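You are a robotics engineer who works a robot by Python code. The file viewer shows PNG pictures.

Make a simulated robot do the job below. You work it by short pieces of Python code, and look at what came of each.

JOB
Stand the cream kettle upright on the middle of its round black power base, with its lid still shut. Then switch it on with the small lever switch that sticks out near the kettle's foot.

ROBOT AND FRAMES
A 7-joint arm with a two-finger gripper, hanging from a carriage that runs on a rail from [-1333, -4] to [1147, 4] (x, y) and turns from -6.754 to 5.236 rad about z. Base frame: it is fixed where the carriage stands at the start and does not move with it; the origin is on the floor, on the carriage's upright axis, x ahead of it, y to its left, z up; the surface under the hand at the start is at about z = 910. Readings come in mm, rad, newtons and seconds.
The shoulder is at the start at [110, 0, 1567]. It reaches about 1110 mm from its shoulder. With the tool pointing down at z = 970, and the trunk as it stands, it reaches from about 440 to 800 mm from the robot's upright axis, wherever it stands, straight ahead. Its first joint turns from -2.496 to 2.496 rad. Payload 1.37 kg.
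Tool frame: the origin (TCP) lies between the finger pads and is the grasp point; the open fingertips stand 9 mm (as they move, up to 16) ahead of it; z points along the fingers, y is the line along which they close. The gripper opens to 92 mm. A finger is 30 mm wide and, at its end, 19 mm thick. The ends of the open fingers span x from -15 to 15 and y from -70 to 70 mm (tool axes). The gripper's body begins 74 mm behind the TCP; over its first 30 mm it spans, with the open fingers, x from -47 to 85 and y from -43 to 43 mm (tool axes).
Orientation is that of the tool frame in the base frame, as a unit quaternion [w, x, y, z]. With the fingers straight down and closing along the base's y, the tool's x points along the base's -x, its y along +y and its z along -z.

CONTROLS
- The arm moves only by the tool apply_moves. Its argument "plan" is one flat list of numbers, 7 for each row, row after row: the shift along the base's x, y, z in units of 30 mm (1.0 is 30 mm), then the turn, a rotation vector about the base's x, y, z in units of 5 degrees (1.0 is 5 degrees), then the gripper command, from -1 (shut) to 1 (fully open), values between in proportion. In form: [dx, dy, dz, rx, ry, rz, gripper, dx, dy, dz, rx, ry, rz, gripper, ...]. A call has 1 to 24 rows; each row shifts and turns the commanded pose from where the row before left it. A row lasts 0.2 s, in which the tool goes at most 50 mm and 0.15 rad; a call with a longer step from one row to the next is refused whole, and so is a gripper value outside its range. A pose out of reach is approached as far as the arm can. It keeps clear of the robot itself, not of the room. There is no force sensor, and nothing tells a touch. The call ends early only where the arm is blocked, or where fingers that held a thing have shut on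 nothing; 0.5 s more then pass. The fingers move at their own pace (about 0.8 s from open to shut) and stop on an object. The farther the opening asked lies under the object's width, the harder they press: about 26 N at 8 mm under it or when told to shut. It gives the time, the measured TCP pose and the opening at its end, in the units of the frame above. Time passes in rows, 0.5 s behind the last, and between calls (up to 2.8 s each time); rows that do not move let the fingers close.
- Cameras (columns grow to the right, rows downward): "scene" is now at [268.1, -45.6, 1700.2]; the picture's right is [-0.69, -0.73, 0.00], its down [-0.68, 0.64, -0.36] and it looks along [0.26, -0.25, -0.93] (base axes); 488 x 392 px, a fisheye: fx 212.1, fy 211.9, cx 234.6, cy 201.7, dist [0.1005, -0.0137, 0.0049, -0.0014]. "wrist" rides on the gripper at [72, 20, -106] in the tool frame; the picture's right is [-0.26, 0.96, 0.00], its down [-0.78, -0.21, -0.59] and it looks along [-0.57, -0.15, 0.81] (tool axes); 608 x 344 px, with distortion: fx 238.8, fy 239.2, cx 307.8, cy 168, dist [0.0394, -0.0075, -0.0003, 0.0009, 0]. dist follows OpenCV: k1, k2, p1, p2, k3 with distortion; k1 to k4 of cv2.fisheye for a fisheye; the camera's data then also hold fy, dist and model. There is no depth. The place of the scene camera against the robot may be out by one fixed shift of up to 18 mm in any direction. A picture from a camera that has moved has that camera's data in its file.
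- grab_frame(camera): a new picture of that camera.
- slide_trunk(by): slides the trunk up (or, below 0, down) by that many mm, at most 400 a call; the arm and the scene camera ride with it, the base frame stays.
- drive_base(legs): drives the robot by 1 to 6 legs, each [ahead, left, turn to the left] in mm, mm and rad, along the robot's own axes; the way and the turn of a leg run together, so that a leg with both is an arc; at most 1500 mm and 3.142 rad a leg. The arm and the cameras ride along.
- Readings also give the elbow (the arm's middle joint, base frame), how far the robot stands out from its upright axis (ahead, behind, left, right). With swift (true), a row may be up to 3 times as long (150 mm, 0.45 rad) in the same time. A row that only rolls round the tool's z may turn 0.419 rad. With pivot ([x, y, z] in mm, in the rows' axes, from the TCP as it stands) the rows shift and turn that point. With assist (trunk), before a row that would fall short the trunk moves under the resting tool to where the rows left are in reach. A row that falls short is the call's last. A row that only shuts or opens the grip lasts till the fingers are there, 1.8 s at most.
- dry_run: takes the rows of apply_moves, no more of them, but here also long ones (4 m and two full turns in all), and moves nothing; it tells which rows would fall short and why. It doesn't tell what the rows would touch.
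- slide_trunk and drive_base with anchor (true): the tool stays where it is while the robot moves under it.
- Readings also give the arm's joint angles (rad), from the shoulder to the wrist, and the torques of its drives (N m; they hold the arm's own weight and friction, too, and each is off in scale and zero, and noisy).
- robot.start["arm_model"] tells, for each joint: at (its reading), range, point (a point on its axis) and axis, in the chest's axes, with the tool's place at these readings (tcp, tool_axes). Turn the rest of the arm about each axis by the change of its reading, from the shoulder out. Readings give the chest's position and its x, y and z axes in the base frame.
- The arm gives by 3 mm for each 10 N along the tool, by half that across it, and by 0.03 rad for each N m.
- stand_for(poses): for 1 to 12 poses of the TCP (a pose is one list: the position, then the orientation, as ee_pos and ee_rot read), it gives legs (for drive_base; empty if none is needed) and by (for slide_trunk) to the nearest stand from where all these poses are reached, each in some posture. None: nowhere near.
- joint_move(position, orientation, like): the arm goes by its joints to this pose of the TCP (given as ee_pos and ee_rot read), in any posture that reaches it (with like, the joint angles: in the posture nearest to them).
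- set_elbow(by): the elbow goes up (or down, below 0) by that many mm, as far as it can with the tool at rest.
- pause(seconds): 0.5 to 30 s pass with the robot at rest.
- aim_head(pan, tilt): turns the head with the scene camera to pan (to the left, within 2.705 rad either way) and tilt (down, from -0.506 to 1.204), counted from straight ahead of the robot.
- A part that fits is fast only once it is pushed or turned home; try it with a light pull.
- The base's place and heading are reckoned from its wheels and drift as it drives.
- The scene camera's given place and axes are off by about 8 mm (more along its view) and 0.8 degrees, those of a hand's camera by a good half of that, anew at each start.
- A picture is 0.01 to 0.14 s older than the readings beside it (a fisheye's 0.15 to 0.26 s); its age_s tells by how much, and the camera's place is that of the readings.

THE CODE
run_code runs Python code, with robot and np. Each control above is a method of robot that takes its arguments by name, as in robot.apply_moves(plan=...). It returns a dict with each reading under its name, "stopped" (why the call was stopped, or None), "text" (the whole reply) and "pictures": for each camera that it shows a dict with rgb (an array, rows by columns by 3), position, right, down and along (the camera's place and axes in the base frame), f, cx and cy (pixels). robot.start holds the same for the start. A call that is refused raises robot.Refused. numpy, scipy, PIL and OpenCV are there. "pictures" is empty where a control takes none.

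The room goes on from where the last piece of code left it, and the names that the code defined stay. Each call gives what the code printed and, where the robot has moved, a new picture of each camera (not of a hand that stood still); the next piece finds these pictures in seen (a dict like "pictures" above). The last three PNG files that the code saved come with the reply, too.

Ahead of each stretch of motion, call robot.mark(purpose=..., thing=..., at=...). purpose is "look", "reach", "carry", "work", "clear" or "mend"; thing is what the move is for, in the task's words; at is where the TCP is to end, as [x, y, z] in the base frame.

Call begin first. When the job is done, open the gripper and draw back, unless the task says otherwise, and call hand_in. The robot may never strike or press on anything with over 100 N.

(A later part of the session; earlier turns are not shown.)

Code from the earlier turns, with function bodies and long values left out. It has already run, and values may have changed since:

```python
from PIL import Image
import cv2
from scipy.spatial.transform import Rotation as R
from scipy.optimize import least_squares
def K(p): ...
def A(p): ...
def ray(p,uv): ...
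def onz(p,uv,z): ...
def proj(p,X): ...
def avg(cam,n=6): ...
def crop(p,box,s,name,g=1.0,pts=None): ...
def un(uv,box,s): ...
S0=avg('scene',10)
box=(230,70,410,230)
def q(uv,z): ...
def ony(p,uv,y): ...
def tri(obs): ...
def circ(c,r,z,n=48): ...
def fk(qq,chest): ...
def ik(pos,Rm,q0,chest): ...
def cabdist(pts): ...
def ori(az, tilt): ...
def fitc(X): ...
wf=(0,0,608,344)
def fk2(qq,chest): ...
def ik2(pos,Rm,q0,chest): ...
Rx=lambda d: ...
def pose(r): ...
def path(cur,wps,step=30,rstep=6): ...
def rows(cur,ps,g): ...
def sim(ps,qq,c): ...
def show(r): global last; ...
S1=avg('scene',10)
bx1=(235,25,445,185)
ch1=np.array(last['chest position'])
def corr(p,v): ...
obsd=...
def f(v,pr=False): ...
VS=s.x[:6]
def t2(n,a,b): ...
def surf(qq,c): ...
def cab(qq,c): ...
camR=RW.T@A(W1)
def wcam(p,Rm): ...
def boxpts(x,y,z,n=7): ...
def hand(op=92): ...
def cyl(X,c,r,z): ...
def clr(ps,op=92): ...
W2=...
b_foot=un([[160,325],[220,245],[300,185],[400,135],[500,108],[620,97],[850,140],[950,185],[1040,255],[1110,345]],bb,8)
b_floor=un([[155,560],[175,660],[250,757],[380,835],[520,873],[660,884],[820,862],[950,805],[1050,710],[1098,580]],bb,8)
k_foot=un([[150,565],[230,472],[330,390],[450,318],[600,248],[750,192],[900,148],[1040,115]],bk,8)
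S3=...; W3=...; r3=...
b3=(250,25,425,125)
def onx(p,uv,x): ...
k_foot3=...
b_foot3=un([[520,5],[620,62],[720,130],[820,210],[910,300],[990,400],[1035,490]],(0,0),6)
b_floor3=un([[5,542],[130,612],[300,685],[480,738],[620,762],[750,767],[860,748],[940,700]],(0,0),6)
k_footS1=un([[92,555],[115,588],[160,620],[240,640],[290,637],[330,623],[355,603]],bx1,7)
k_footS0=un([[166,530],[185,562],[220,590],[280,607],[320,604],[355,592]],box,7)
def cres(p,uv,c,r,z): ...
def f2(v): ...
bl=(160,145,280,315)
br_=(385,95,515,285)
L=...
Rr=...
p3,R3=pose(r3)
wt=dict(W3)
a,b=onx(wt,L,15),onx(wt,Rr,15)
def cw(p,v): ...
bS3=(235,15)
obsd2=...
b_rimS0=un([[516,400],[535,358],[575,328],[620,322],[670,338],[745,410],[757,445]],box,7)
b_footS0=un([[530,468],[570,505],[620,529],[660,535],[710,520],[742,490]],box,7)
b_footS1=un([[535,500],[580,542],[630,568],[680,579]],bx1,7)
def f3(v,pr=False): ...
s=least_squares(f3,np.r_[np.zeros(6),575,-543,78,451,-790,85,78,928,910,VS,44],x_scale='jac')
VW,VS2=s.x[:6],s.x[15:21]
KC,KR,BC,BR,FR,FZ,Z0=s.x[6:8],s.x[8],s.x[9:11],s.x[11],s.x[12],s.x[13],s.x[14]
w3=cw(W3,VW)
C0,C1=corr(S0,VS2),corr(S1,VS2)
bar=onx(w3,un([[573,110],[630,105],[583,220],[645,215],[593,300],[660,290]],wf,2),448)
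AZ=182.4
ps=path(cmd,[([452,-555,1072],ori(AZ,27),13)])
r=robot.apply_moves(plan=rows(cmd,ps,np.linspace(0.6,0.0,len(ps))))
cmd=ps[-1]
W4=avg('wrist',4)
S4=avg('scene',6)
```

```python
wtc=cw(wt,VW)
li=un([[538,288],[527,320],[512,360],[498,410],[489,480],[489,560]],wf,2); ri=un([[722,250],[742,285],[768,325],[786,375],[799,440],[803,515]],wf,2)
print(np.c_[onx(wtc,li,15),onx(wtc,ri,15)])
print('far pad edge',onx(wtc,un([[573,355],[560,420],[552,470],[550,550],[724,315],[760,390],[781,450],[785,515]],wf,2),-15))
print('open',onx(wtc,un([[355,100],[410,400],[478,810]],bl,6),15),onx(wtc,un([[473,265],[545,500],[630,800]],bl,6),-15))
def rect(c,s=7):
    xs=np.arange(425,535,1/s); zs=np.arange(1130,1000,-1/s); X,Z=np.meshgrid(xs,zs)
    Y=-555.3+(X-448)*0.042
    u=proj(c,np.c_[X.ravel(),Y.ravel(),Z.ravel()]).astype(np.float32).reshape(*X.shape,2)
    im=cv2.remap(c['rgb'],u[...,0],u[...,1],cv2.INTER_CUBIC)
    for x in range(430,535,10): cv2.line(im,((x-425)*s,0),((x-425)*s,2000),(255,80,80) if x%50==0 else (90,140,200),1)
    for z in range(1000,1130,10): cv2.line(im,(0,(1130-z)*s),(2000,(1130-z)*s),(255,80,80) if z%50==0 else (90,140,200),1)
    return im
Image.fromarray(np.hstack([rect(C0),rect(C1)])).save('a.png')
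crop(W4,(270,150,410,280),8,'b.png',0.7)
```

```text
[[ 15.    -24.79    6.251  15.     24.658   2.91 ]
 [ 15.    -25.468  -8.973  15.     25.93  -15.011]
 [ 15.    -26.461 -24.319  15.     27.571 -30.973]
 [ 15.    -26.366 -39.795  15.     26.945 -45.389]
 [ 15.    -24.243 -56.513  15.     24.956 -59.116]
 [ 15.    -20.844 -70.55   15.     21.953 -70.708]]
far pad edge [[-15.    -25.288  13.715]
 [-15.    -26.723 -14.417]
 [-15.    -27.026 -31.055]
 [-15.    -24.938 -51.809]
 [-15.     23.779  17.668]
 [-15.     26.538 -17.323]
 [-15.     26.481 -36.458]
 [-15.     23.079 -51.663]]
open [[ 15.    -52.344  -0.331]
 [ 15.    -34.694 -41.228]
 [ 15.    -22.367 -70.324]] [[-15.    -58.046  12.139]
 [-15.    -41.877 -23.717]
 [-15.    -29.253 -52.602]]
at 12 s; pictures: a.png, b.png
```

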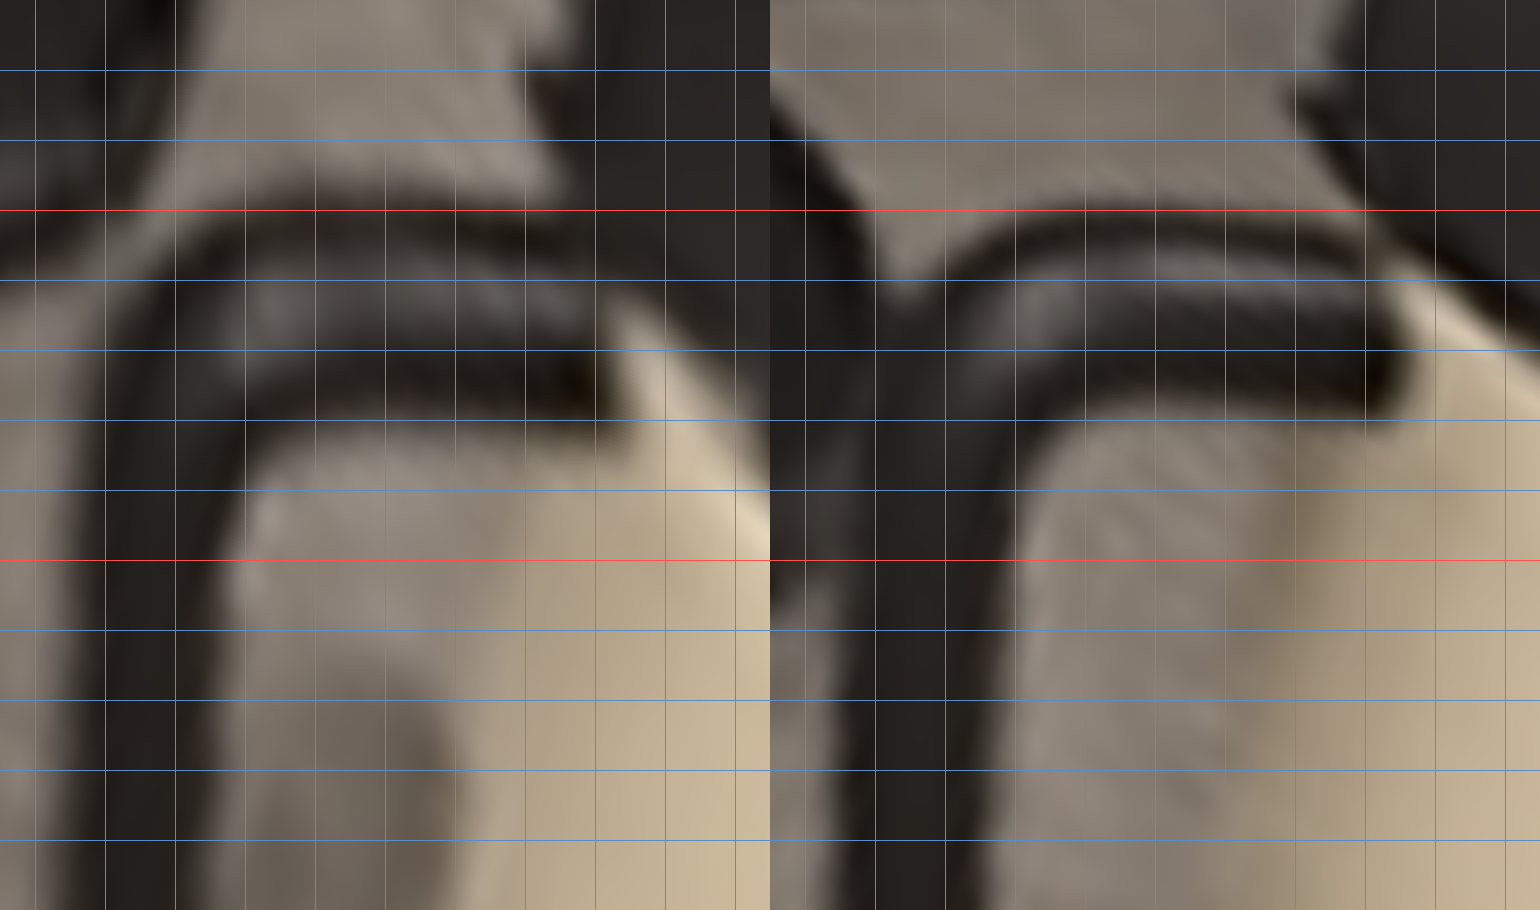

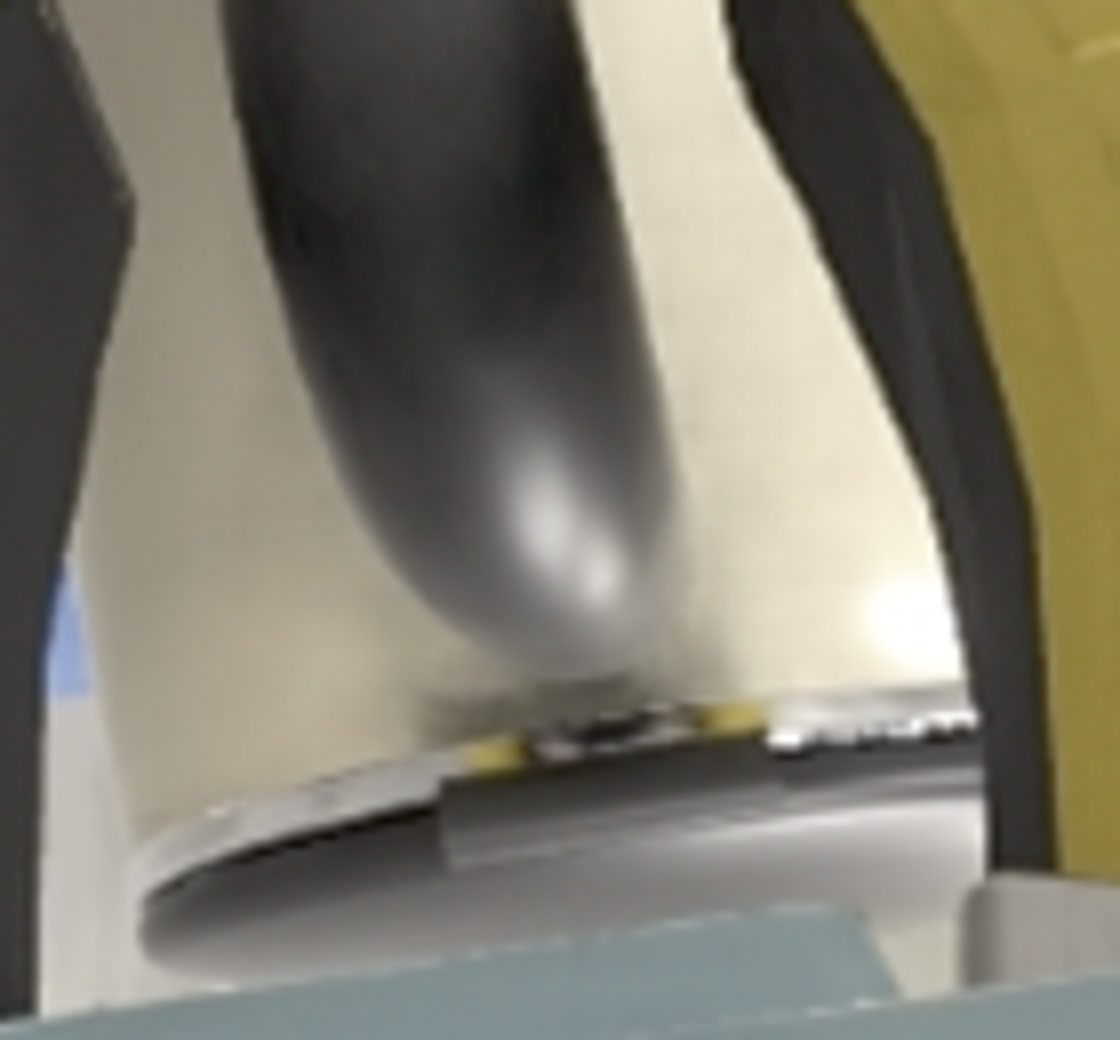

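```python
def ori2(az,roll,tilt=0): return ori(az,tilt)@R.from_rotvec([np.radians(roll),0,0]).as_matrix()
print(ori2(180,75))
def fingers(op):
    zs=np.array([-74,-57,-42,-27,-12,2,14.])
    y46=np.array([19,23,25,25.5,24.5,23.3,22.5]); y92=np.array([19.5,26,33,39,45,50,54.])
    y=y46+(y92-y46)*(op-46.6)/(53 if op<46.6 else 45); th=np.linspace(26,19,7)
    zz=np.linspace(-74,15,20); y=np.interp(zz,zs,y); th=np.interp(zz,zs,th)
    return np.array([[x,s*(yi+f*t),z] for z,yi,t in zip(zz,y,th) for x in np.linspace(-15,15,7) for s in (-1,1) for f in (0,.33,.66,1)])
body=np.vstack([boxpts((-30,30),(-43,43),(-120,-74)),boxpts((-47,0),(-20,20),(-140,-90)),boxpts((55,95),(0,40),(-130,-85))])
hp=np.array([[62,1082.5],[83,1084.5],[97,1085],[108,1083],[118,1077],[124,1065],[126,1050],[128,980],[121,961],[101,950],[78,942]])
hp=np.vstack([np.linspace(hp[i],hp[i+1],12) for i in range(len(hp)-1)])
def kclr(p,Rm,op,kc=KC,az=AZ,dz=0):
    X=np.vstack([fingers(op),body])@Rm.T+p; o=np.array([np.cos(np.radians(az)),np.sin(np.radians(az))])
    H=np.c_[kc+hp[:,:1]*o,hp[:,1]+dz]
    dh=np.linalg.norm(X[:,None]-H[None],axis=2).min()-11.5
    rr=np.interp(X[:,2]-dz,[920,1095,1103,1112,1118],[78,64,71,71,60])
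    db=np.hypot(np.maximum(np.hypot(*(X[:,:2]-kc).T)-rr,0),np.maximum(X[:,2]-dz-1118,0)).min()
    return round(dh,1),round(db,1)
def sim2(ps,qq,c,op=46,k=True,**kw):
    for (p,Rm),o in zip(ps,np.broadcast_to(op,len(ps))):
        qq,e=ik2(p,Rm,np.array(qq),np.array(c)); X=np.vstack([surf(qq,np.array(c)),np.vstack([fingers(o),body])@Rm.T+p])
        print(p.round(),round(e,1),qq.round(2),'cab',cab(qq,np.array(c)),'kettle',kclr(p,Rm,o,**kw) if k else '','jug',round(min(cyl(X,(273,-572),62,1058),cyl(X,(328,-604),12,1058))),'zmin',X[:,2].min().round())
    return qq
def rad(az): return np.array([np.cos(np.radians(az)),np.sin(np.radians(az)),0])
RG=ori2(AZ,76); G=np.r_[KC,1084.5]+90*rad(AZ)-1.0*RG[:,2]; print(G)
wps=[([460,-548,1093],ori2(AZ,18,24),12),([474,-538,1097],ori2(AZ,50,10)),(G-14*RG[:,2],RG),(G,RG,8)]
ps=path(cmd,wps,rstep=7)
qq=sim2(ps,last['joint angles'],ch1)
AP=166; RP=ori2(AP,76); GP=np.r_[BC,1084.5+16.5]+90*rad(AP)-1.0*RP[:,2]
ps2=path(ps[-1],[(G+[0,0,50],RG,50),(GP+[0,0,33],RP,60),(GP,RP,50)])
sim2(ps2,qq,ch1,22,False)
print(robot.dry_run(plan=rows(cmd,ps+ps2,0))['text'])
```

```text
[[-1.     0.    -0.   ]
 [ 0.     0.259 -0.966]
 [ 0.    -0.966 -0.259]]
[ 481.764 -552.837 1084.742]
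[ 455. -553. 1079.] 0.0 [ 1.99  0.47 -0.63  0.2   0.09 -0.64 -0.74] cab (63, 75) kettle (np.float64(9.4), np.float64(32.7)) jug 55 zmin 1055.0
[ 457. -550. 1086.] 7.9 [ 1.86  0.42 -0.63  0.26 -0.19 -0.68 -0.82] cab (67, 78) kettle (np.float64(8.0), np.float64(29.8)) jug 63 zmin 1059.0
[ 460. -548. 1093.] 18.4 [ 1.74  0.39 -0.63  0.3  -0.43 -0.68 -0.9 ] cab (82, 85) kettle (np.float64(7.8), np.float64(27.0)) jug 72 zmin 1045.0
[ 463. -546. 1094.] 6.5 [ 1.49  0.34 -0.63  0.38 -0.87 -0.68 -1.15] cab (112, 119) kettle (np.float64(7.3), np.float64(24.1)) jug 78 zmin 1015.0
[ 466. -544. 1095.] 0.0 [ 1.38  0.33 -0.63  0.4  -1.05 -0.65 -1.23] cab (127, 128) kettle (np.float64(7.0), np.float64(21.4)) jug 84 zmin 1010.0
[ 468. -542. 1095.] 0.0 [ 1.28  0.31 -0.62  0.41 -1.19 -0.61 -1.27] cab (149, 146) kettle (np.float64(7.4), np.float64(18.9)) jug 90 zmin 1002.0
[ 471. -540. 1096.] 0.0 [ 1.18  0.3  -0.6   0.42 -1.3  -0.57 -1.29] cab (172, 167) kettle (np.float64(8.3), np.float64(15.9)) jug 97 zmin 993.0
[ 474. -538. 1097.] 0.0 [ 1.09  0.28 -0.58  0.43 -1.39 -0.53 -1.29] cab (194, 190) kettle (np.float64(9.9), np.float64(13.2)) jug 103 zmin 984.0
[ 476. -538. 1095.] 0.0 [ 1.03  0.26 -0.56  0.43 -1.44 -0.48 -1.29] cab (218, 215) kettle (np.float64(9.2), np.float64(11.1)) jug 103 zmin 972.0
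[ 478. -539. 1093.] 0.0 [ 0.97  0.24 -0.53  0.44 -1.47 -0.43 -1.28] cab (241, 240) kettle (np.float64(8.5), np.float64(8.9)) jug 103 zmin 958.0
[ 479. -539. 1090.] 0.0 [ 0.92  0.23 -0.49  0.44 -1.51 -0.39 -1.24] cab (263, 265) kettle (np.float64(7.6), np.float64(6.5)) jug 102 zmin 941.0
[ 481. -539. 1088.] 0.0 [ 0.88  0.21 -0.45  0.44 -1.54 -0.35 -1.18] cab (284, 289) kettle (np.float64(7.2), np.float64(4.0)) jug 102 zmin 925.0
[ 481. -546. 1086.] 0.0 [ 0.9   0.21 -0.45  0.43 -1.53 -0.35 -1.17] cab (281, 286) kettle (np.float64(7.0), np.float64(4.0)) jug 97 zmin 925.0
[ 482. -553. 1085.] 0.0 [ 0.92  0.21 -0.45  0.43 -1.51 -0.35 -1.16] cab (278, 284) kettle (np.float64(7.2), np.float64(4.0)) jug 92 zmin 925.0
[ 482. -553. 1135.] 0.0 [ 0.92  0.25 -0.47  0.43 -1.53 -0.38 -1.24] cab (243, 246) kettle  jug 109 zmin 947.0
[ 458. -597. 1135.] 0.0 [ 1.02  0.26 -0.44  0.4  -1.48 -0.38 -1.19] cab (213, 218) kettle  jug 78 zmin 951.0
[ 434. -641. 1135.] 0.0 [ 1.11  0.28 -0.41  0.37 -1.42 -0.39 -1.12] cab (185, 196) kettle  jug 61 zmin 959.0
[ 410. -686. 1134.] 0.0 [ 1.19  0.31 -0.38  0.34 -1.36 -0.4  -1.03] cab (163, 181) kettle  jug 58 zmin 970.0
[ 387. -730. 1134.] 0.0 [ 1.24  0.34 -0.33  0.3  -1.29 -0.4  -0.92] cab (150, 174) kettle  jug 58 zmin 987.0
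[ 363. -774. 1134.] 0.0 [ 1.27  0.37 -0.27  0.25 -1.23 -0.4  -0.8 ] cab (147, 172) kettle  jug 64 zmin 1012.0
[ 363. -774. 1101.] 0.0 [ 1.26  0.36 -0.26  0.25 -1.25 -0.38 -0.75] cab (180, 205) kettle  jug 32 zmin 997.0
would fall short: row 3, 4, 5, 6, 7, 8, 9, 10, 11, 12, 13 (row 3: joint 3, 6 at its end (1 is at the shoulder); short by 10.0 mm and 0.14 rad; another posture of the arm reaches the last pose; with assist the robot looks for a place from which the rows are in reach)
at 12 s; pictures: scene, wrist
```

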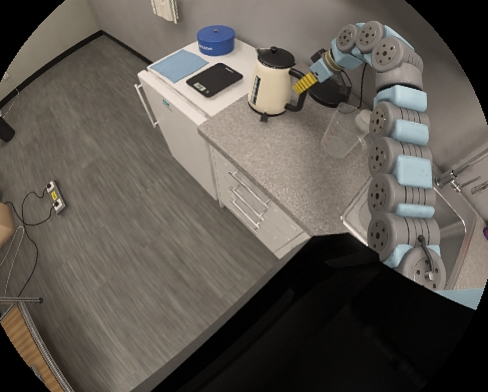

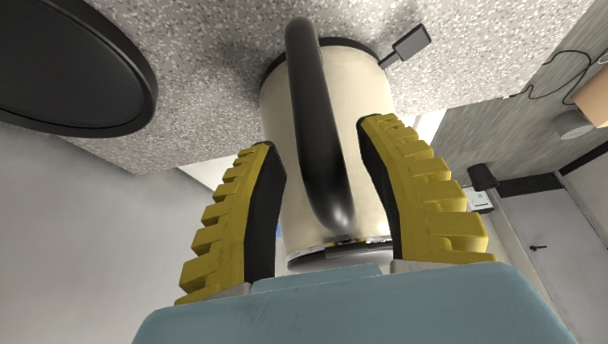

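```python
def ev(ps,qq,c,op=46):
    E=[];Z=[];Cb=[];Jg=[];M=[]
    for p,Rm in ps:
        qq,e=ik2(p,Rm,np.array(qq),c); X=surf(qq,c); E.append(e); Z.append(X[:,2].min()); Cb.append(min(cab(qq,c)))
        X=np.vstack([X,np.vstack([fingers(op),body])@Rm.T+p]); Jg.append(min(cyl(X,(273,-572),62,1058),cyl(X,(328,-604),12,1058)))
    return qq,f"err {max(E):.0f} z {min(Z):.0f} cab {min(Cb)} jug {min(Jg):.0f} q3,4,6 {qq[[2,3,5]].round(2)}"
for roll in (70,):
  RG=ori2(AZ,roll); G=np.r_[KC,1084.5]+90*rad(AZ)-1.0*RG[:,2]
  wps=[([460,-548,1093],ori2(AZ,18,22),12),([474,-539,1097],ori2(AZ,48,9)),(G-14*RG[:,2],RG),(G,RG,8)]
  ps=path(cmd,wps,rstep=7)
  for dx in (-60,-100,-140):
    for dz in (0,80):
        c=ch1+[dx,0,dz]; print('--',roll,dx,dz)
        qq,t=ev([cmd]+ps,last['joint angles'],c); print('grasp',t)
        for AP in (160,172):
            RP=ori2(AP,roll); GP=np.r_[BC,1101]+90*rad(AP)-1.0*RP[:,2]
            _,t=ev(path(ps[-1],[(G+[0,0,50],RG,50),(GP+[0,0,33],RP,90),(GP,RP,50)]),qq,c,22); print('place',AP,t)
```

```text
-- 70 -60 0
grasp err 0 z 965 cab 52 jug 47 q3,4,6 [-0.54  0.32 -0.41]
place 160 err 0 z 988 cab 123 jug 40 q3,4,6 [-0.22  0.12 -0.45]
place 172 err 0 z 988 cab 124 jug 48 q3,4,6 [-0.3   0.18 -0.39]
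-- 70 -60 80
grasp err 0 z 1011 cab 53 jug 47 q3,4,6 [-0.47  0.32 -0.37]
place 160 err 0 z 1030 cab 120 jug 40 q3,4,6 [-0.18  0.1  -0.42]
place 172 err 0 z 1030 cab 120 jug 48 q3,4,6 [-0.26  0.17 -0.35]
-- 70 -100 0
grasp err 0 z 989 cab 51 jug 47 q3,4,6 [-0.57  0.24 -0.43]
place 160 err 0 z 1015 cab 119 jug 40 q3,4,6 [-0.11  0.02 -0.42]
place 172 err 0 z 1015 cab 120 jug 48 q3,4,6 [-0.27  0.12 -0.38]
-- 70 -100 80
grasp err 0 z 1034 cab 50 jug 47 q3,4,6 [-0.51  0.24 -0.39]
place 160 err 4 z 1055 cab 118 jug 40 q3,4,6 [-0.04 -0.03 -0.37]
place 172 err 0 z 1055 cab 118 jug 48 q3,4,6 [-0.23  0.1  -0.35]
-- 70 -140 0
grasp err 0 z 1044 cab 51 jug 47 q3,4,6 [-0.6   0.12 -0.47]
place 160 err 19 z 1069 cab 124 jug 40 q3,4,6 [-0.04 -0.03 -0.39]
place 172 err 0 z 1069 cab 117 jug 48 q3,4,6 [-0.16  0.03 -0.35]
-- 70 -140 80
grasp err 0 z 1090 cab 50 jug 47 q3,4,6 [-0.57  0.11 -0.44]
place 160 err 25 z 1113 cab 122 jug 40 q3,4,6 [-0.03 -0.03 -0.37]
place 172 err 0 z 1113 cab 116 jug 48 q3,4,6 [-0.03 -0.03 -0.3 ]
at 12 s; pictures: none, as the robot has not moved
```

```python
ROLL=72
RG=ori2(AZ,ROLL); G=np.r_[KC,1084.5]+90*rad(AZ)-1.0*RG[:,2]
robot.mark(purpose='reach',thing='cream kettle',at=G.round().tolist())
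r=robot.drive_base(legs=[[-90,0,0]],anchor=True); show(r)
cur=pose(r); print(cur[0]-cmd[0],np.degrees(R.from_matrix(cur[1]@cmd[1].T).as_rotvec()))
wps=[([460,-548,1093],ori2(AZ,18,22),12),([473,-537,1097],ori2(AZ,48,9)),(G-22*RG[:,2]+[-2,0,0],RG)]
ps=path(cur,wps,rstep=7)
sim2(ps,r['joint angles'],r['chest position'])
print(robot.dry_run(plan=rows(cur,ps,0))['text'])
```

```text
t: 15.3
ee_pos: [452.7, -555.0, 1071.2]
ee_rot: [0.233, -0.023, 0.972, 0.005]
opening: 46.6
joint angles: [1.691, 0.6, -0.445, 0.049, 0.517, -0.522, -0.74]
joint torques: [-0.59, 15.8, 4.57, 2.48, 0.95, 0.29, -0.08]
elbow: [162.7, -416.6, 1269.5]
trunk travel left (down, up): [-179.0, 402.0]
robot x, y, heading: [-138.7, 0.3, -0.001]
stands out: [616.0, 140.0, 100.0, 625.0]
chest position: [-139.8, 0.2, 1261.0]
chest axes: [[1.0, -0.0001, 0.0], [0.0001, 1.0, 0.0], [0.0, 0.0, 1.0]]
head pan, tilt: [-0.757, 1.201]
fk [ 453.442 -553.112 1068.141] cab (57, 65)
[ 0.7  0.  -0.8] [-0.059  0.039  0.297]
[ 455. -553. 1078.] 0.0 [ 1.77  0.61 -0.52  0.06  0.44 -0.51 -0.66] cab (52, 66) kettle (np.float64(9.3), np.float64(32.4)) jug 56 zmin 1055.0
[ 458. -550. 1086.] 0.0 [ 1.83  0.63 -0.58  0.06  0.36 -0.49 -0.57] cab (49, 61) kettle (np.float64(7.9), np.float64(29.8)) jug 66 zmin 1058.0
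[ 460. -548. 1093.] 0.0 [ 1.85  0.6  -0.63  0.09  0.17 -0.51 -0.49] cab (66, 60) kettle (np.float64(7.7), np.float64(27.4)) jug 76 zmin 1062.0
[ 463. -546. 1094.] 0.0 [ 1.69  0.47 -0.63  0.2  -0.36 -0.6  -0.63] cab (91, 88) kettle (np.float64(7.1), np.float64(24.9)) jug 81 zmin 1060.0
[ 465. -544. 1095.] 0.0 [ 1.55  0.42 -0.63  0.24 -0.67 -0.61 -0.75] cab (110, 110) kettle (np.float64(6.6), np.float64(22.5)) jug 87 zmin 1058.0
[ 468. -541. 1095.] 0.0 [ 1.45  0.4  -0.63  0.26 -0.9  -0.6  -0.82] cab (131, 130) kettle (np.float64(6.8), np.float64(19.4)) jug 93 zmin 1045.0
[ 470. -539. 1096.] 0.0 [ 1.37  0.37 -0.63  0.27 -1.08 -0.58 -0.85] cab (154, 152) kettle (np.float64(7.5), np.float64(16.4)) jug 99 zmin 1033.0
[ 473. -537. 1097.] 0.0 [ 1.31  0.36 -0.63  0.27 -1.24 -0.55 -0.86] cab (176, 177) kettle (np.float64(9.0), np.float64(13.7)) jug 105 zmin 1023.0
[ 474. -536. 1096.] 0.0 [ 1.26  0.33 -0.63  0.28 -1.39 -0.52 -0.87] cab (199, 202) kettle (np.float64(9.3), np.float64(11.9)) jug 106 zmin 1010.0
[ 476. -534. 1094.] 0.0 [ 1.22  0.31 -0.62  0.28 -1.52 -0.48 -0.87] cab (222, 227) kettle (np.float64(9.9), np.float64(9.9)) jug 107 zmin 998.0
[ 477. -533. 1093.] 0.0 [ 1.17  0.29 -0.6   0.28 -1.64 -0.44 -0.85] cab (245, 251) kettle (np.float64(10.0), np.float64(8.0)) jug 108 zmin 987.0
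[ 479. -532. 1092.] 0.0 [ 1.12  0.28 -0.58  0.28 -1.74 -0.41 -0.81] cab (267, 275) kettle (np.float64(9.2), np.float64(6.0)) jug 108 zmin 973.0
every row is in reach
at 15 s; pictures: scene, wrist
```

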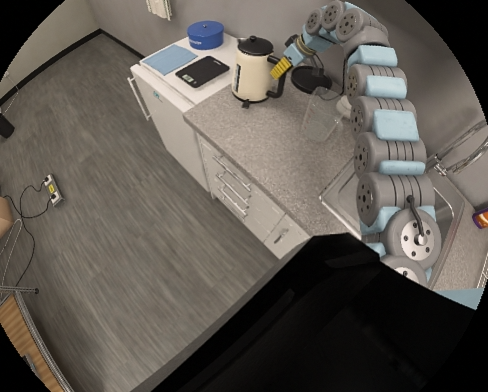

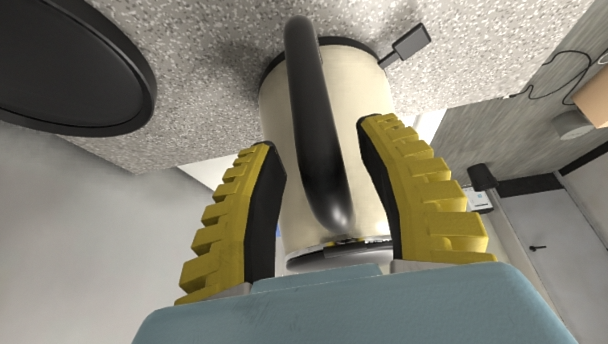

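```python
wps=[([459,-547,1098],ori2(AZ,18,22),10),([471,-533,1101],ori2(AZ,48,9)),(G-22*RG[:,2]+[-3,0,0],RG)]
ps=path(cur,wps,rstep=5.5)
g=np.r_[np.full(len(ps)-3,0.2),0.1,0,0]
print([tuple(map(float,kclr(p,Rm,46+46*gi))) for (p,Rm),gi in zip(ps,g)])
d=robot.dry_run(plan=rows(cur,ps,g))['text']; print(d)
if d.startswith('every'):
    r=robot.apply_moves(plan=rows(cur,ps,g)); show(r); cmd=ps[-1]; r5=r
    print(pose(r)[0]-cmd[0],np.degrees(R.from_matrix(pose(r)[1]@cmd[1].T).as_rotvec()))
    W5=avg('wrist',4); S5=avg('scene',6)
    H=np.c_[KC+hp[:,:1]*rad(AZ)[:2],hp[:,1]]
    crop(cw(W5,VW),wf,2,'a.png',0.7,H[::4]); bs=(215,10,360,135); crop(corr(S5,VS2),bs,8,'b.png',0.8,H[::4])
```

```text
[(14.9, 34.9), (13.8, 33.2), (13.7, 31.5), (14.6, 29.9), (14.1, 27.7), (13.8, 24.7), (14.0, 22.7), (14.7, 20.6), (15.9, 18.5), (17.4, 19.6), (17.4, 18.0), (16.3, 16.6), (12.6, 10.6), (9.5, 8.7), (8.7, 7.0)]
every row is in reach
t: 19.6
ee_pos: [478.0, -533.1, 1089.9]
ee_rot: [0.012, -0.019, 0.808, -0.588]
opening: 46.6
joint angles: [0.899, 0.283, -0.426, 0.335, -1.543, -0.426, -0.916]
joint torques: [0.27, 18.82, -2.77, 1.16, -1.05, 1.1, -0.08]
elbow: [339.5, -150.0, 1047.7]
joints allow a turn about the tool's z of: [3.84, -2.269]
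trunk travel left (down, up): [-179.0, 402.0]
robot x, y, heading: [-138.8, 0.3, -0.001]
stands out: [676.0, 140.0, 109.0, 559.0]
chest position: [-139.9, 0.2, 1260.7]
chest axes: [[1.0, -0.0001, 0.0], [0.0001, 1.0, 0.0], [0.0, 0.0, 1.0]]
head pan, tilt: [-0.757, 1.201]
fk [ 477.373 -531.481 1088.654] cab (270, 277)
[ 0.111 -1.149 -1.707] [-0.092  0.165  0.171]
at 20 s; pictures: scene, wrist, a.png, b.png
```

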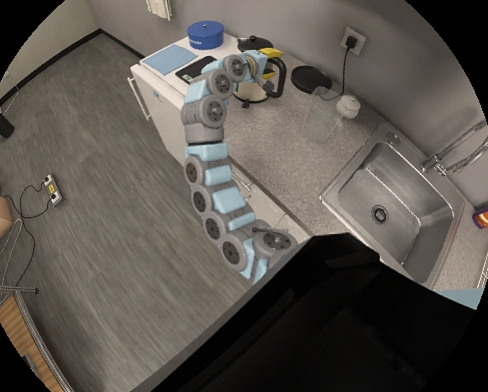

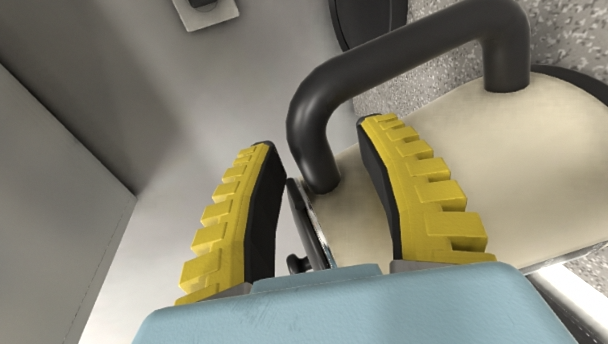

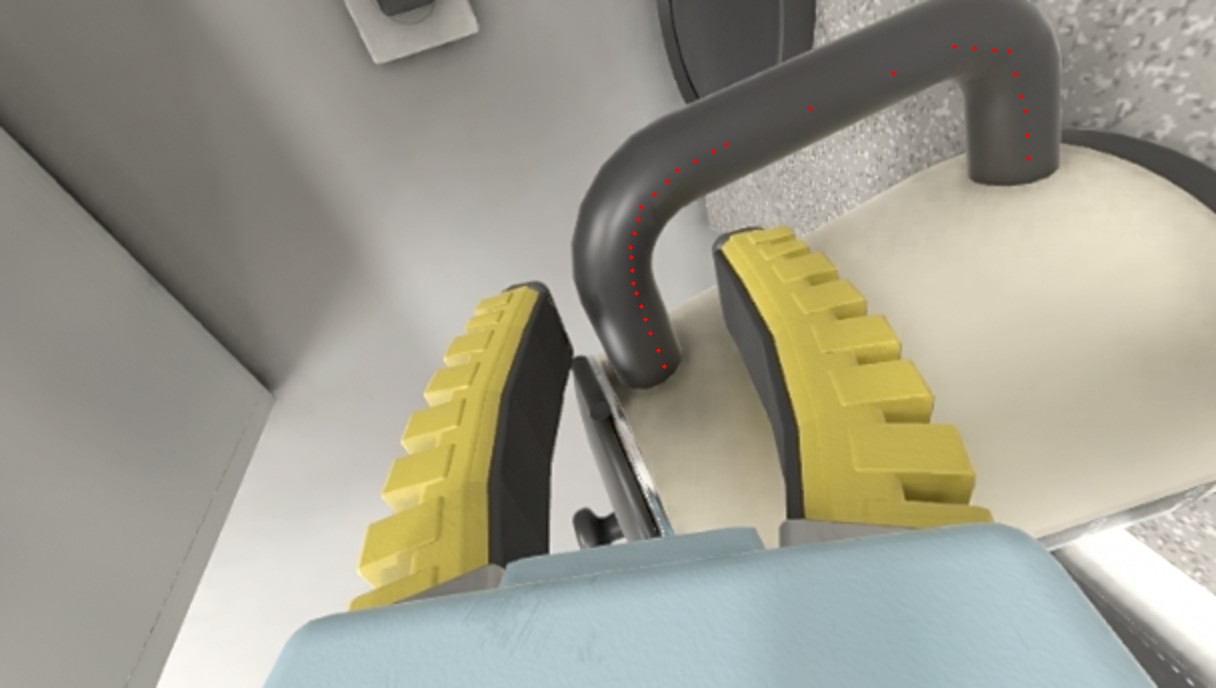

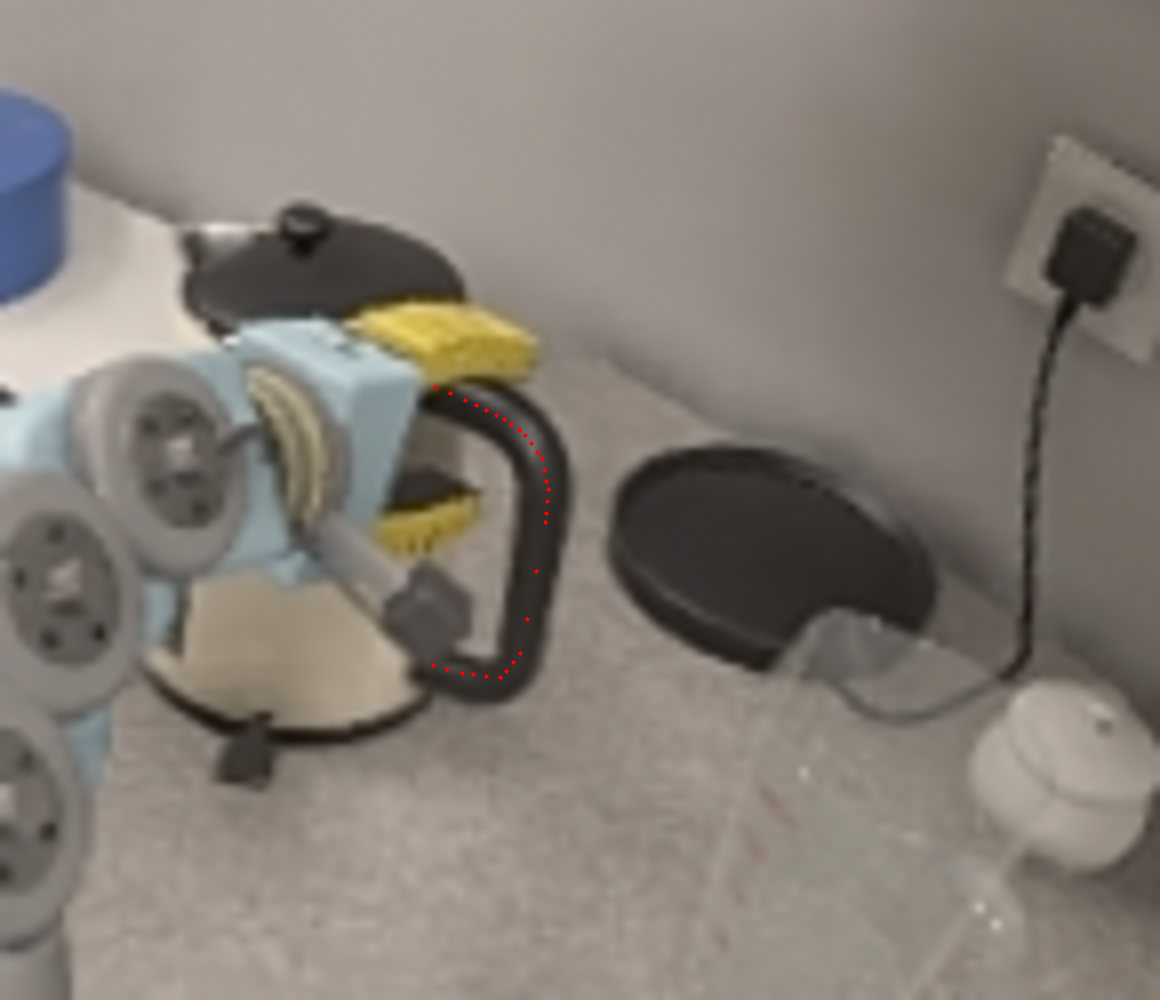

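```python
w5=cw(W5,VW); w4=cw(W4,VW)
b5=(265,50,385,225); crop(W5,b5,6,'a.png',0.6)
def onplane(p,uv,pt,n):
    d=ray(p,uv); o=np.array(p['position']); return o+d*(((pt-o)@n)/(d@n))[:,None]
nh=rad(AZ+90); pt=np.r_[KC,1000]
out=onplane(w5,un([[607,365],[590,322],[577,285],[572,245],[582,198],[630,138],[750,78],[880,20]],wf,2),pt,nh)
inn=onplane(w5,un([[679,345],[666,308],[655,280],[652,255],[659,231],[685,207],[780,160],[915,98]],wf,2),pt,nh)
print(np.c_[out,inn,(out+inn)/2])
print('hinge near',tri([(w5,un([598,405],wf,2)),(w4,un([785,770],(270,150),8))]),'far',tri([(w5,un([582,366],wf,2)),(w4,un([445,825],(270,150),8))]))
Image.fromarray(rect(w5)).save('b.png')
print('cab bottom',ony(w5,un([[273,392],[150,688]],wf,2),-893))
```

```text
[[ 499.468 -553.066 1100.828  503.413 -552.901 1075.78   501.44  -552.983
  1088.304]
 [ 481.764 -553.808 1101.23   487.616 -553.563 1077.078  484.69  -553.685
  1089.154]
 [ 468.481 -554.365 1101.094  476.657 -554.022 1078.323  472.569 -554.194
  1089.708]
 [ 456.566 -554.864 1098.619  468.455 -554.366 1077.369  462.51  -554.615
  1087.994]
 [ 445.452 -555.33  1092.031  462.187 -554.629 1073.686  453.819 -554.979
  1082.858]
 [ 435.596 -555.743 1075.692  458.286 -554.792 1064.73   446.941 -555.268
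  1070.211]
 [ 432.315 -555.881 1041.54   455.648 -554.903 1034.494  443.981 -555.392
  1038.017]
 [ 430.473 -555.958 1004.305  453.317 -555.     991.232  441.895 -555.479
   997.769]]
hinge near (array([ 500.562, -538.805, 1108.262]), [array([ 0.5, -0.3]), array([0.2, 0.5])]) far (array([ 506.847, -566.841, 1107.855]), [array([ 0.5, -0.3]), array([0.2, 0.7])])
cab bottom [[ 648.446 -893.    1397.89 ]
 [ 990.31  -893.    1784.737]]
at 20 s; pictures: a.png, b.png
```

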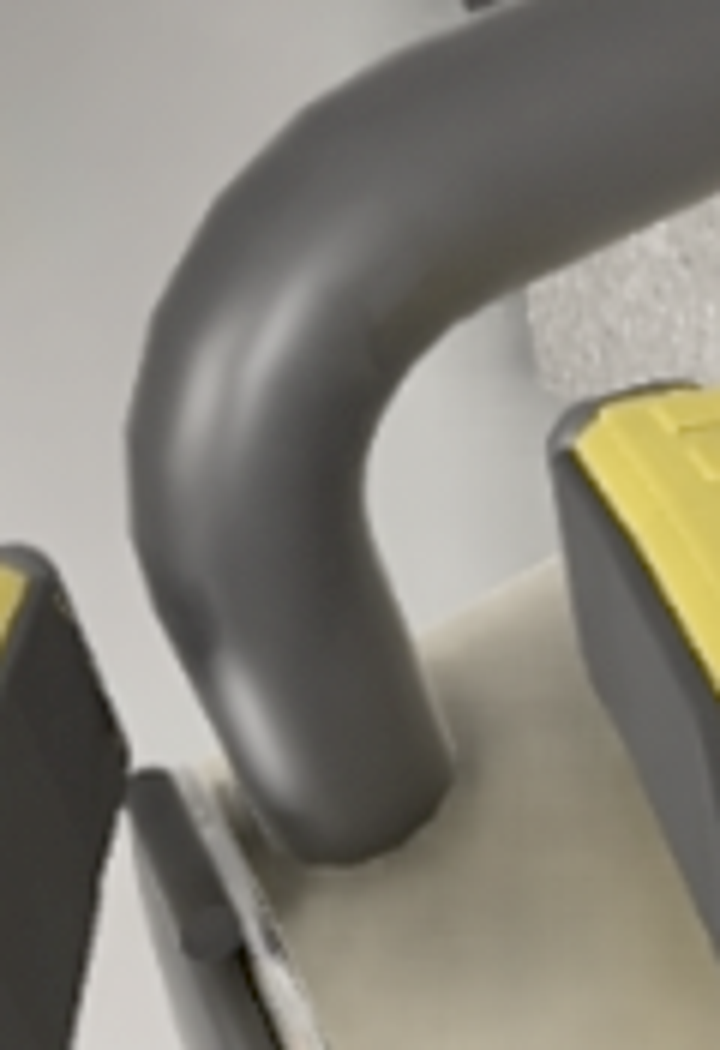

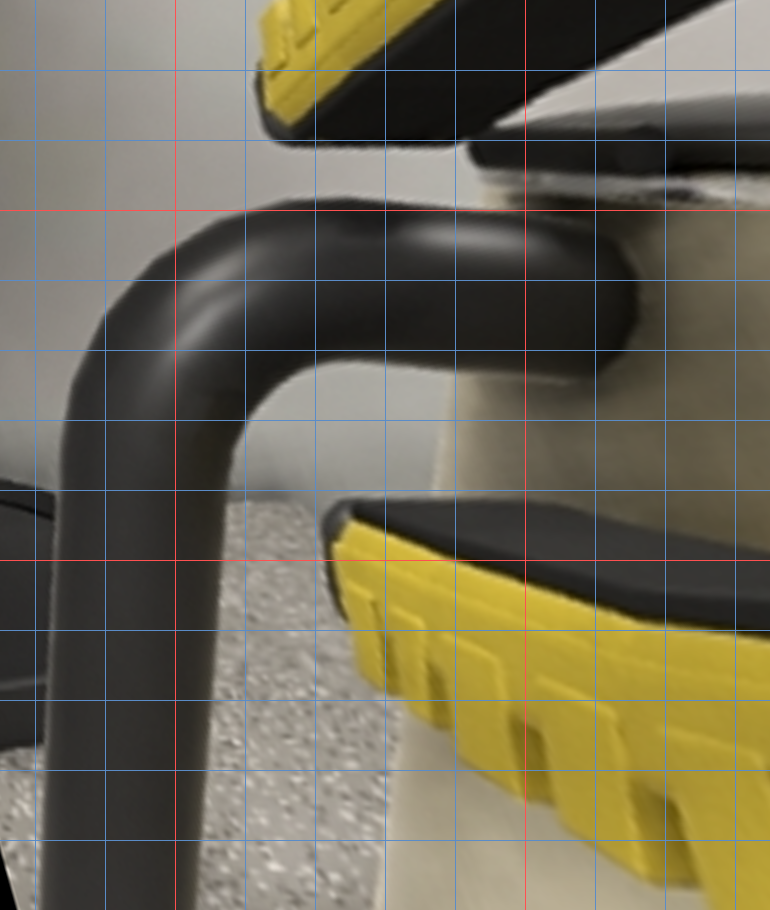

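```python
RG=ori2(AZ,ROLL,-3.5); G=np.array([481,-553,1090.3])
ps=path(cmd,[([479,-539,1094.5],RG,10),(G,RG,8)])
robot.mark(purpose='reach',thing='cream kettle',at=G.round().tolist())
ps+= [ps[-1]]*3
g=[-0.05]*(len(ps)-3)+[-0.3,-1,-1]
r=robot.apply_moves(plan=rows(cmd,ps,g)); show(r); cmd=ps[-1]; r6=r
print(pose(r)[0]-cmd[0],np.degrees(R.from_matrix(pose(r)[1]@cmd[1].T).as_rotvec()))
W6=avg('wrist',4); S6=avg('scene',6)
crop(W6,wf,2,'a.png',0.7); crop(S6,bs,8,'b.png',0.8)
```

```text
t: 22.4
ee_pos: [483.0, -553.1, 1088.8]
ee_rot: [-0.012, -0.035, 0.808, -0.588]
opening: 19.6
joint angles: [0.932, 0.304, -0.405, 0.307, -1.503, -0.433, -0.913]
joint torques: [0.77, 36.31, -2.91, 12.37, -2.77, 5.64, 0.05]
elbow: [338.4, -174.0, 1053.0]
joints allow a turn about the tool's z of: [3.84, -2.269]
trunk travel left (down, up): [-179.0, 402.0]
robot x, y, heading: [-138.8, 0.3, -0.001]
stands out: [685.0, 140.0, 109.0, 574.0]
chest position: [-140.3, 0.7, 1260.7]
chest axes: [[1.0, 0.0, -0.0004], [0.0, 1.0, 0.0005], [0.0004, -0.0005, 1.0]]
head pan, tilt: [-0.757, 1.201]
fk [ 481.919 -552.506 1089.552] cab (255, 268)
[ 2.  -0.1 -1.5] [-0.013 -0.029  0.038]
at 22 s; pictures: scene, wrist, a.png, b.png
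```

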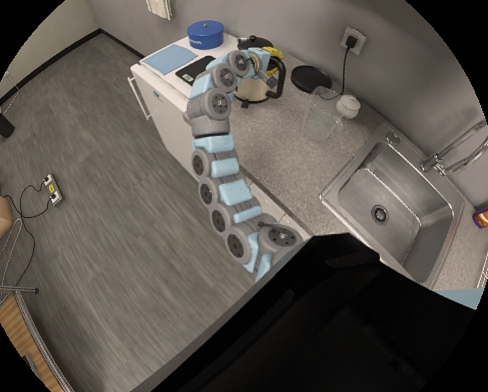

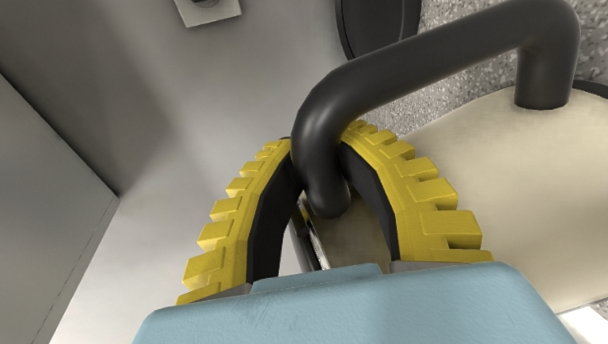

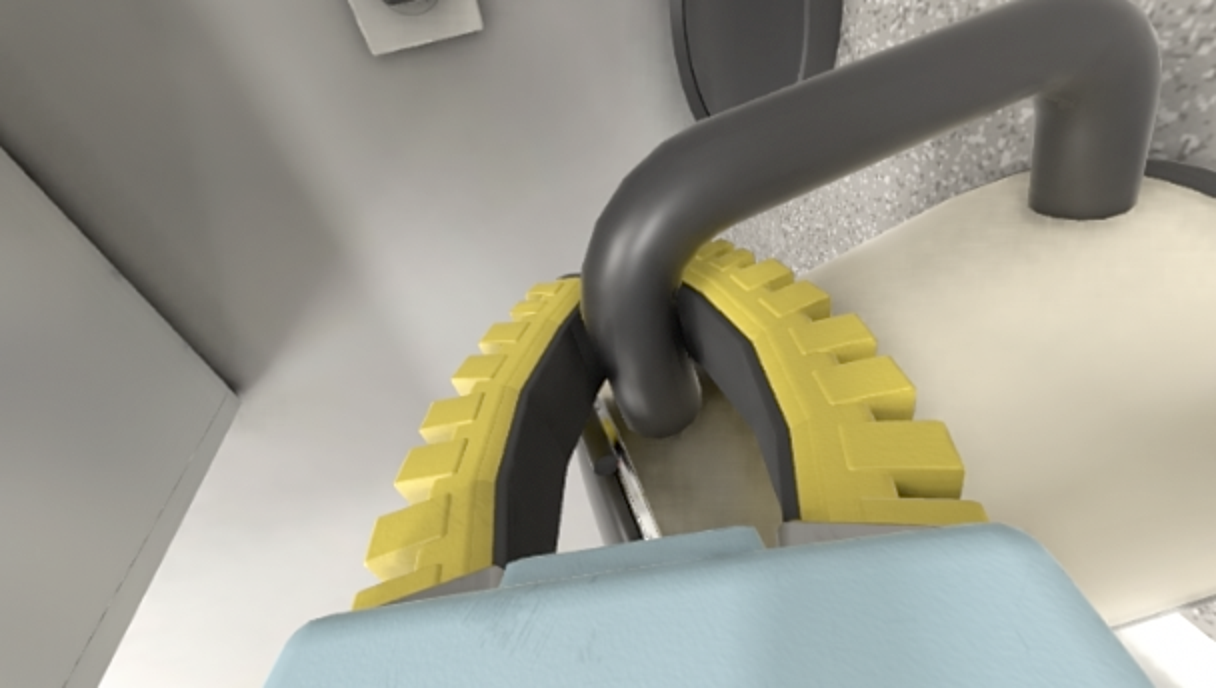

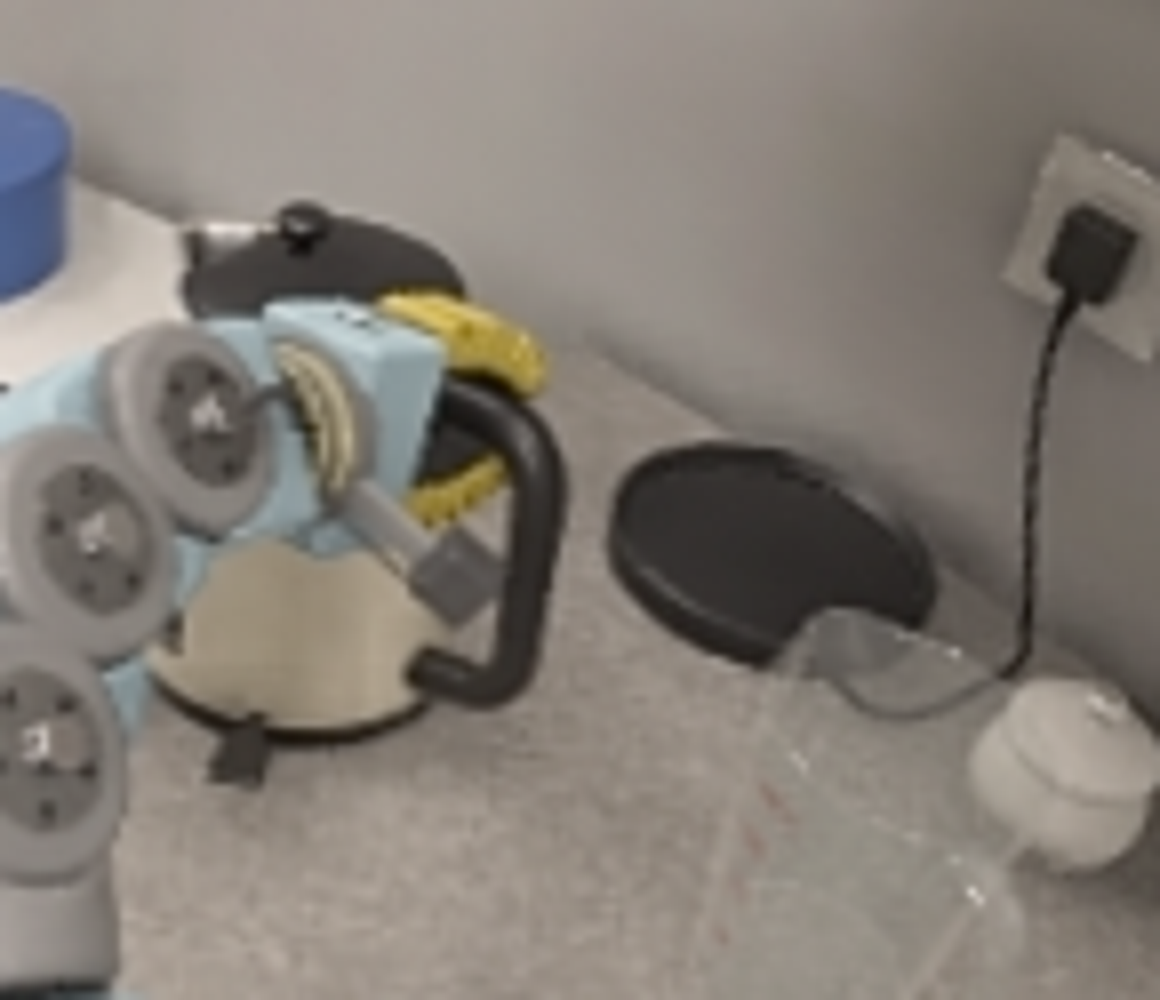

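```python
robot.mark(purpose='carry',thing='cream kettle',at=[362,-780,1106])
ps=path(cmd,[(G+[0,0,15],RG,5),(G+[0,0,50],RG,9)])
r=robot.apply_moves(plan=rows(cmd,ps,-1)); show(r); cmd=ps[-1]; r7=r
print(pose(r)[0]-cmd[0],np.degrees(R.from_matrix(pose(r)[1]@cmd[1].T).as_rotvec()))
W7=avg('wrist',4); S7=avg('scene',6)
crop(W7,wf,2,'a.png',0.7); crop(S7,(215,0,360,125),8,'b.png',0.8)
```

```text
t: 24.4
ee_pos: [481.2, -551.8, 1129.9]
ee_rot: [-0.014, -0.034, 0.805, -0.592]
opening: 0.0
joint angles: [0.93, 0.326, -0.412, 0.311, -1.492, -0.449, -0.965]
joint torques: [-0.4, 26.39, -3.32, 4.25, -1.32, 3.98, -0.08]
elbow: [344.3, -175.6, 1078.7]
joints allow a turn about the tool's z of: [4.014, -2.094]
trunk travel left (down, up): [-178.0, 403.0]
robot x, y, heading: [-138.9, 0.3, -0.001]
stands out: [684.0, 140.0, 109.0, 569.0]
chest position: [-139.6, -0.6, 1261.4]
chest axes: [[1.0, -0.0002, -0.0005], [0.0002, 1.0, 0.0004], [0.0005, -0.0004, 1.0]]
head pan, tilt: [-0.757, 1.201]
stopped in row 7: the held thing left the tool; the commanded pose is now the measured one
fk [ 482.473 -552.463 1131.105] cab (228, 238)
[  0.2   1.2 -10.4] [-0.595  0.077 -0.171]
at 24 s; pictures: scene, wrist, a.png, b.png
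```

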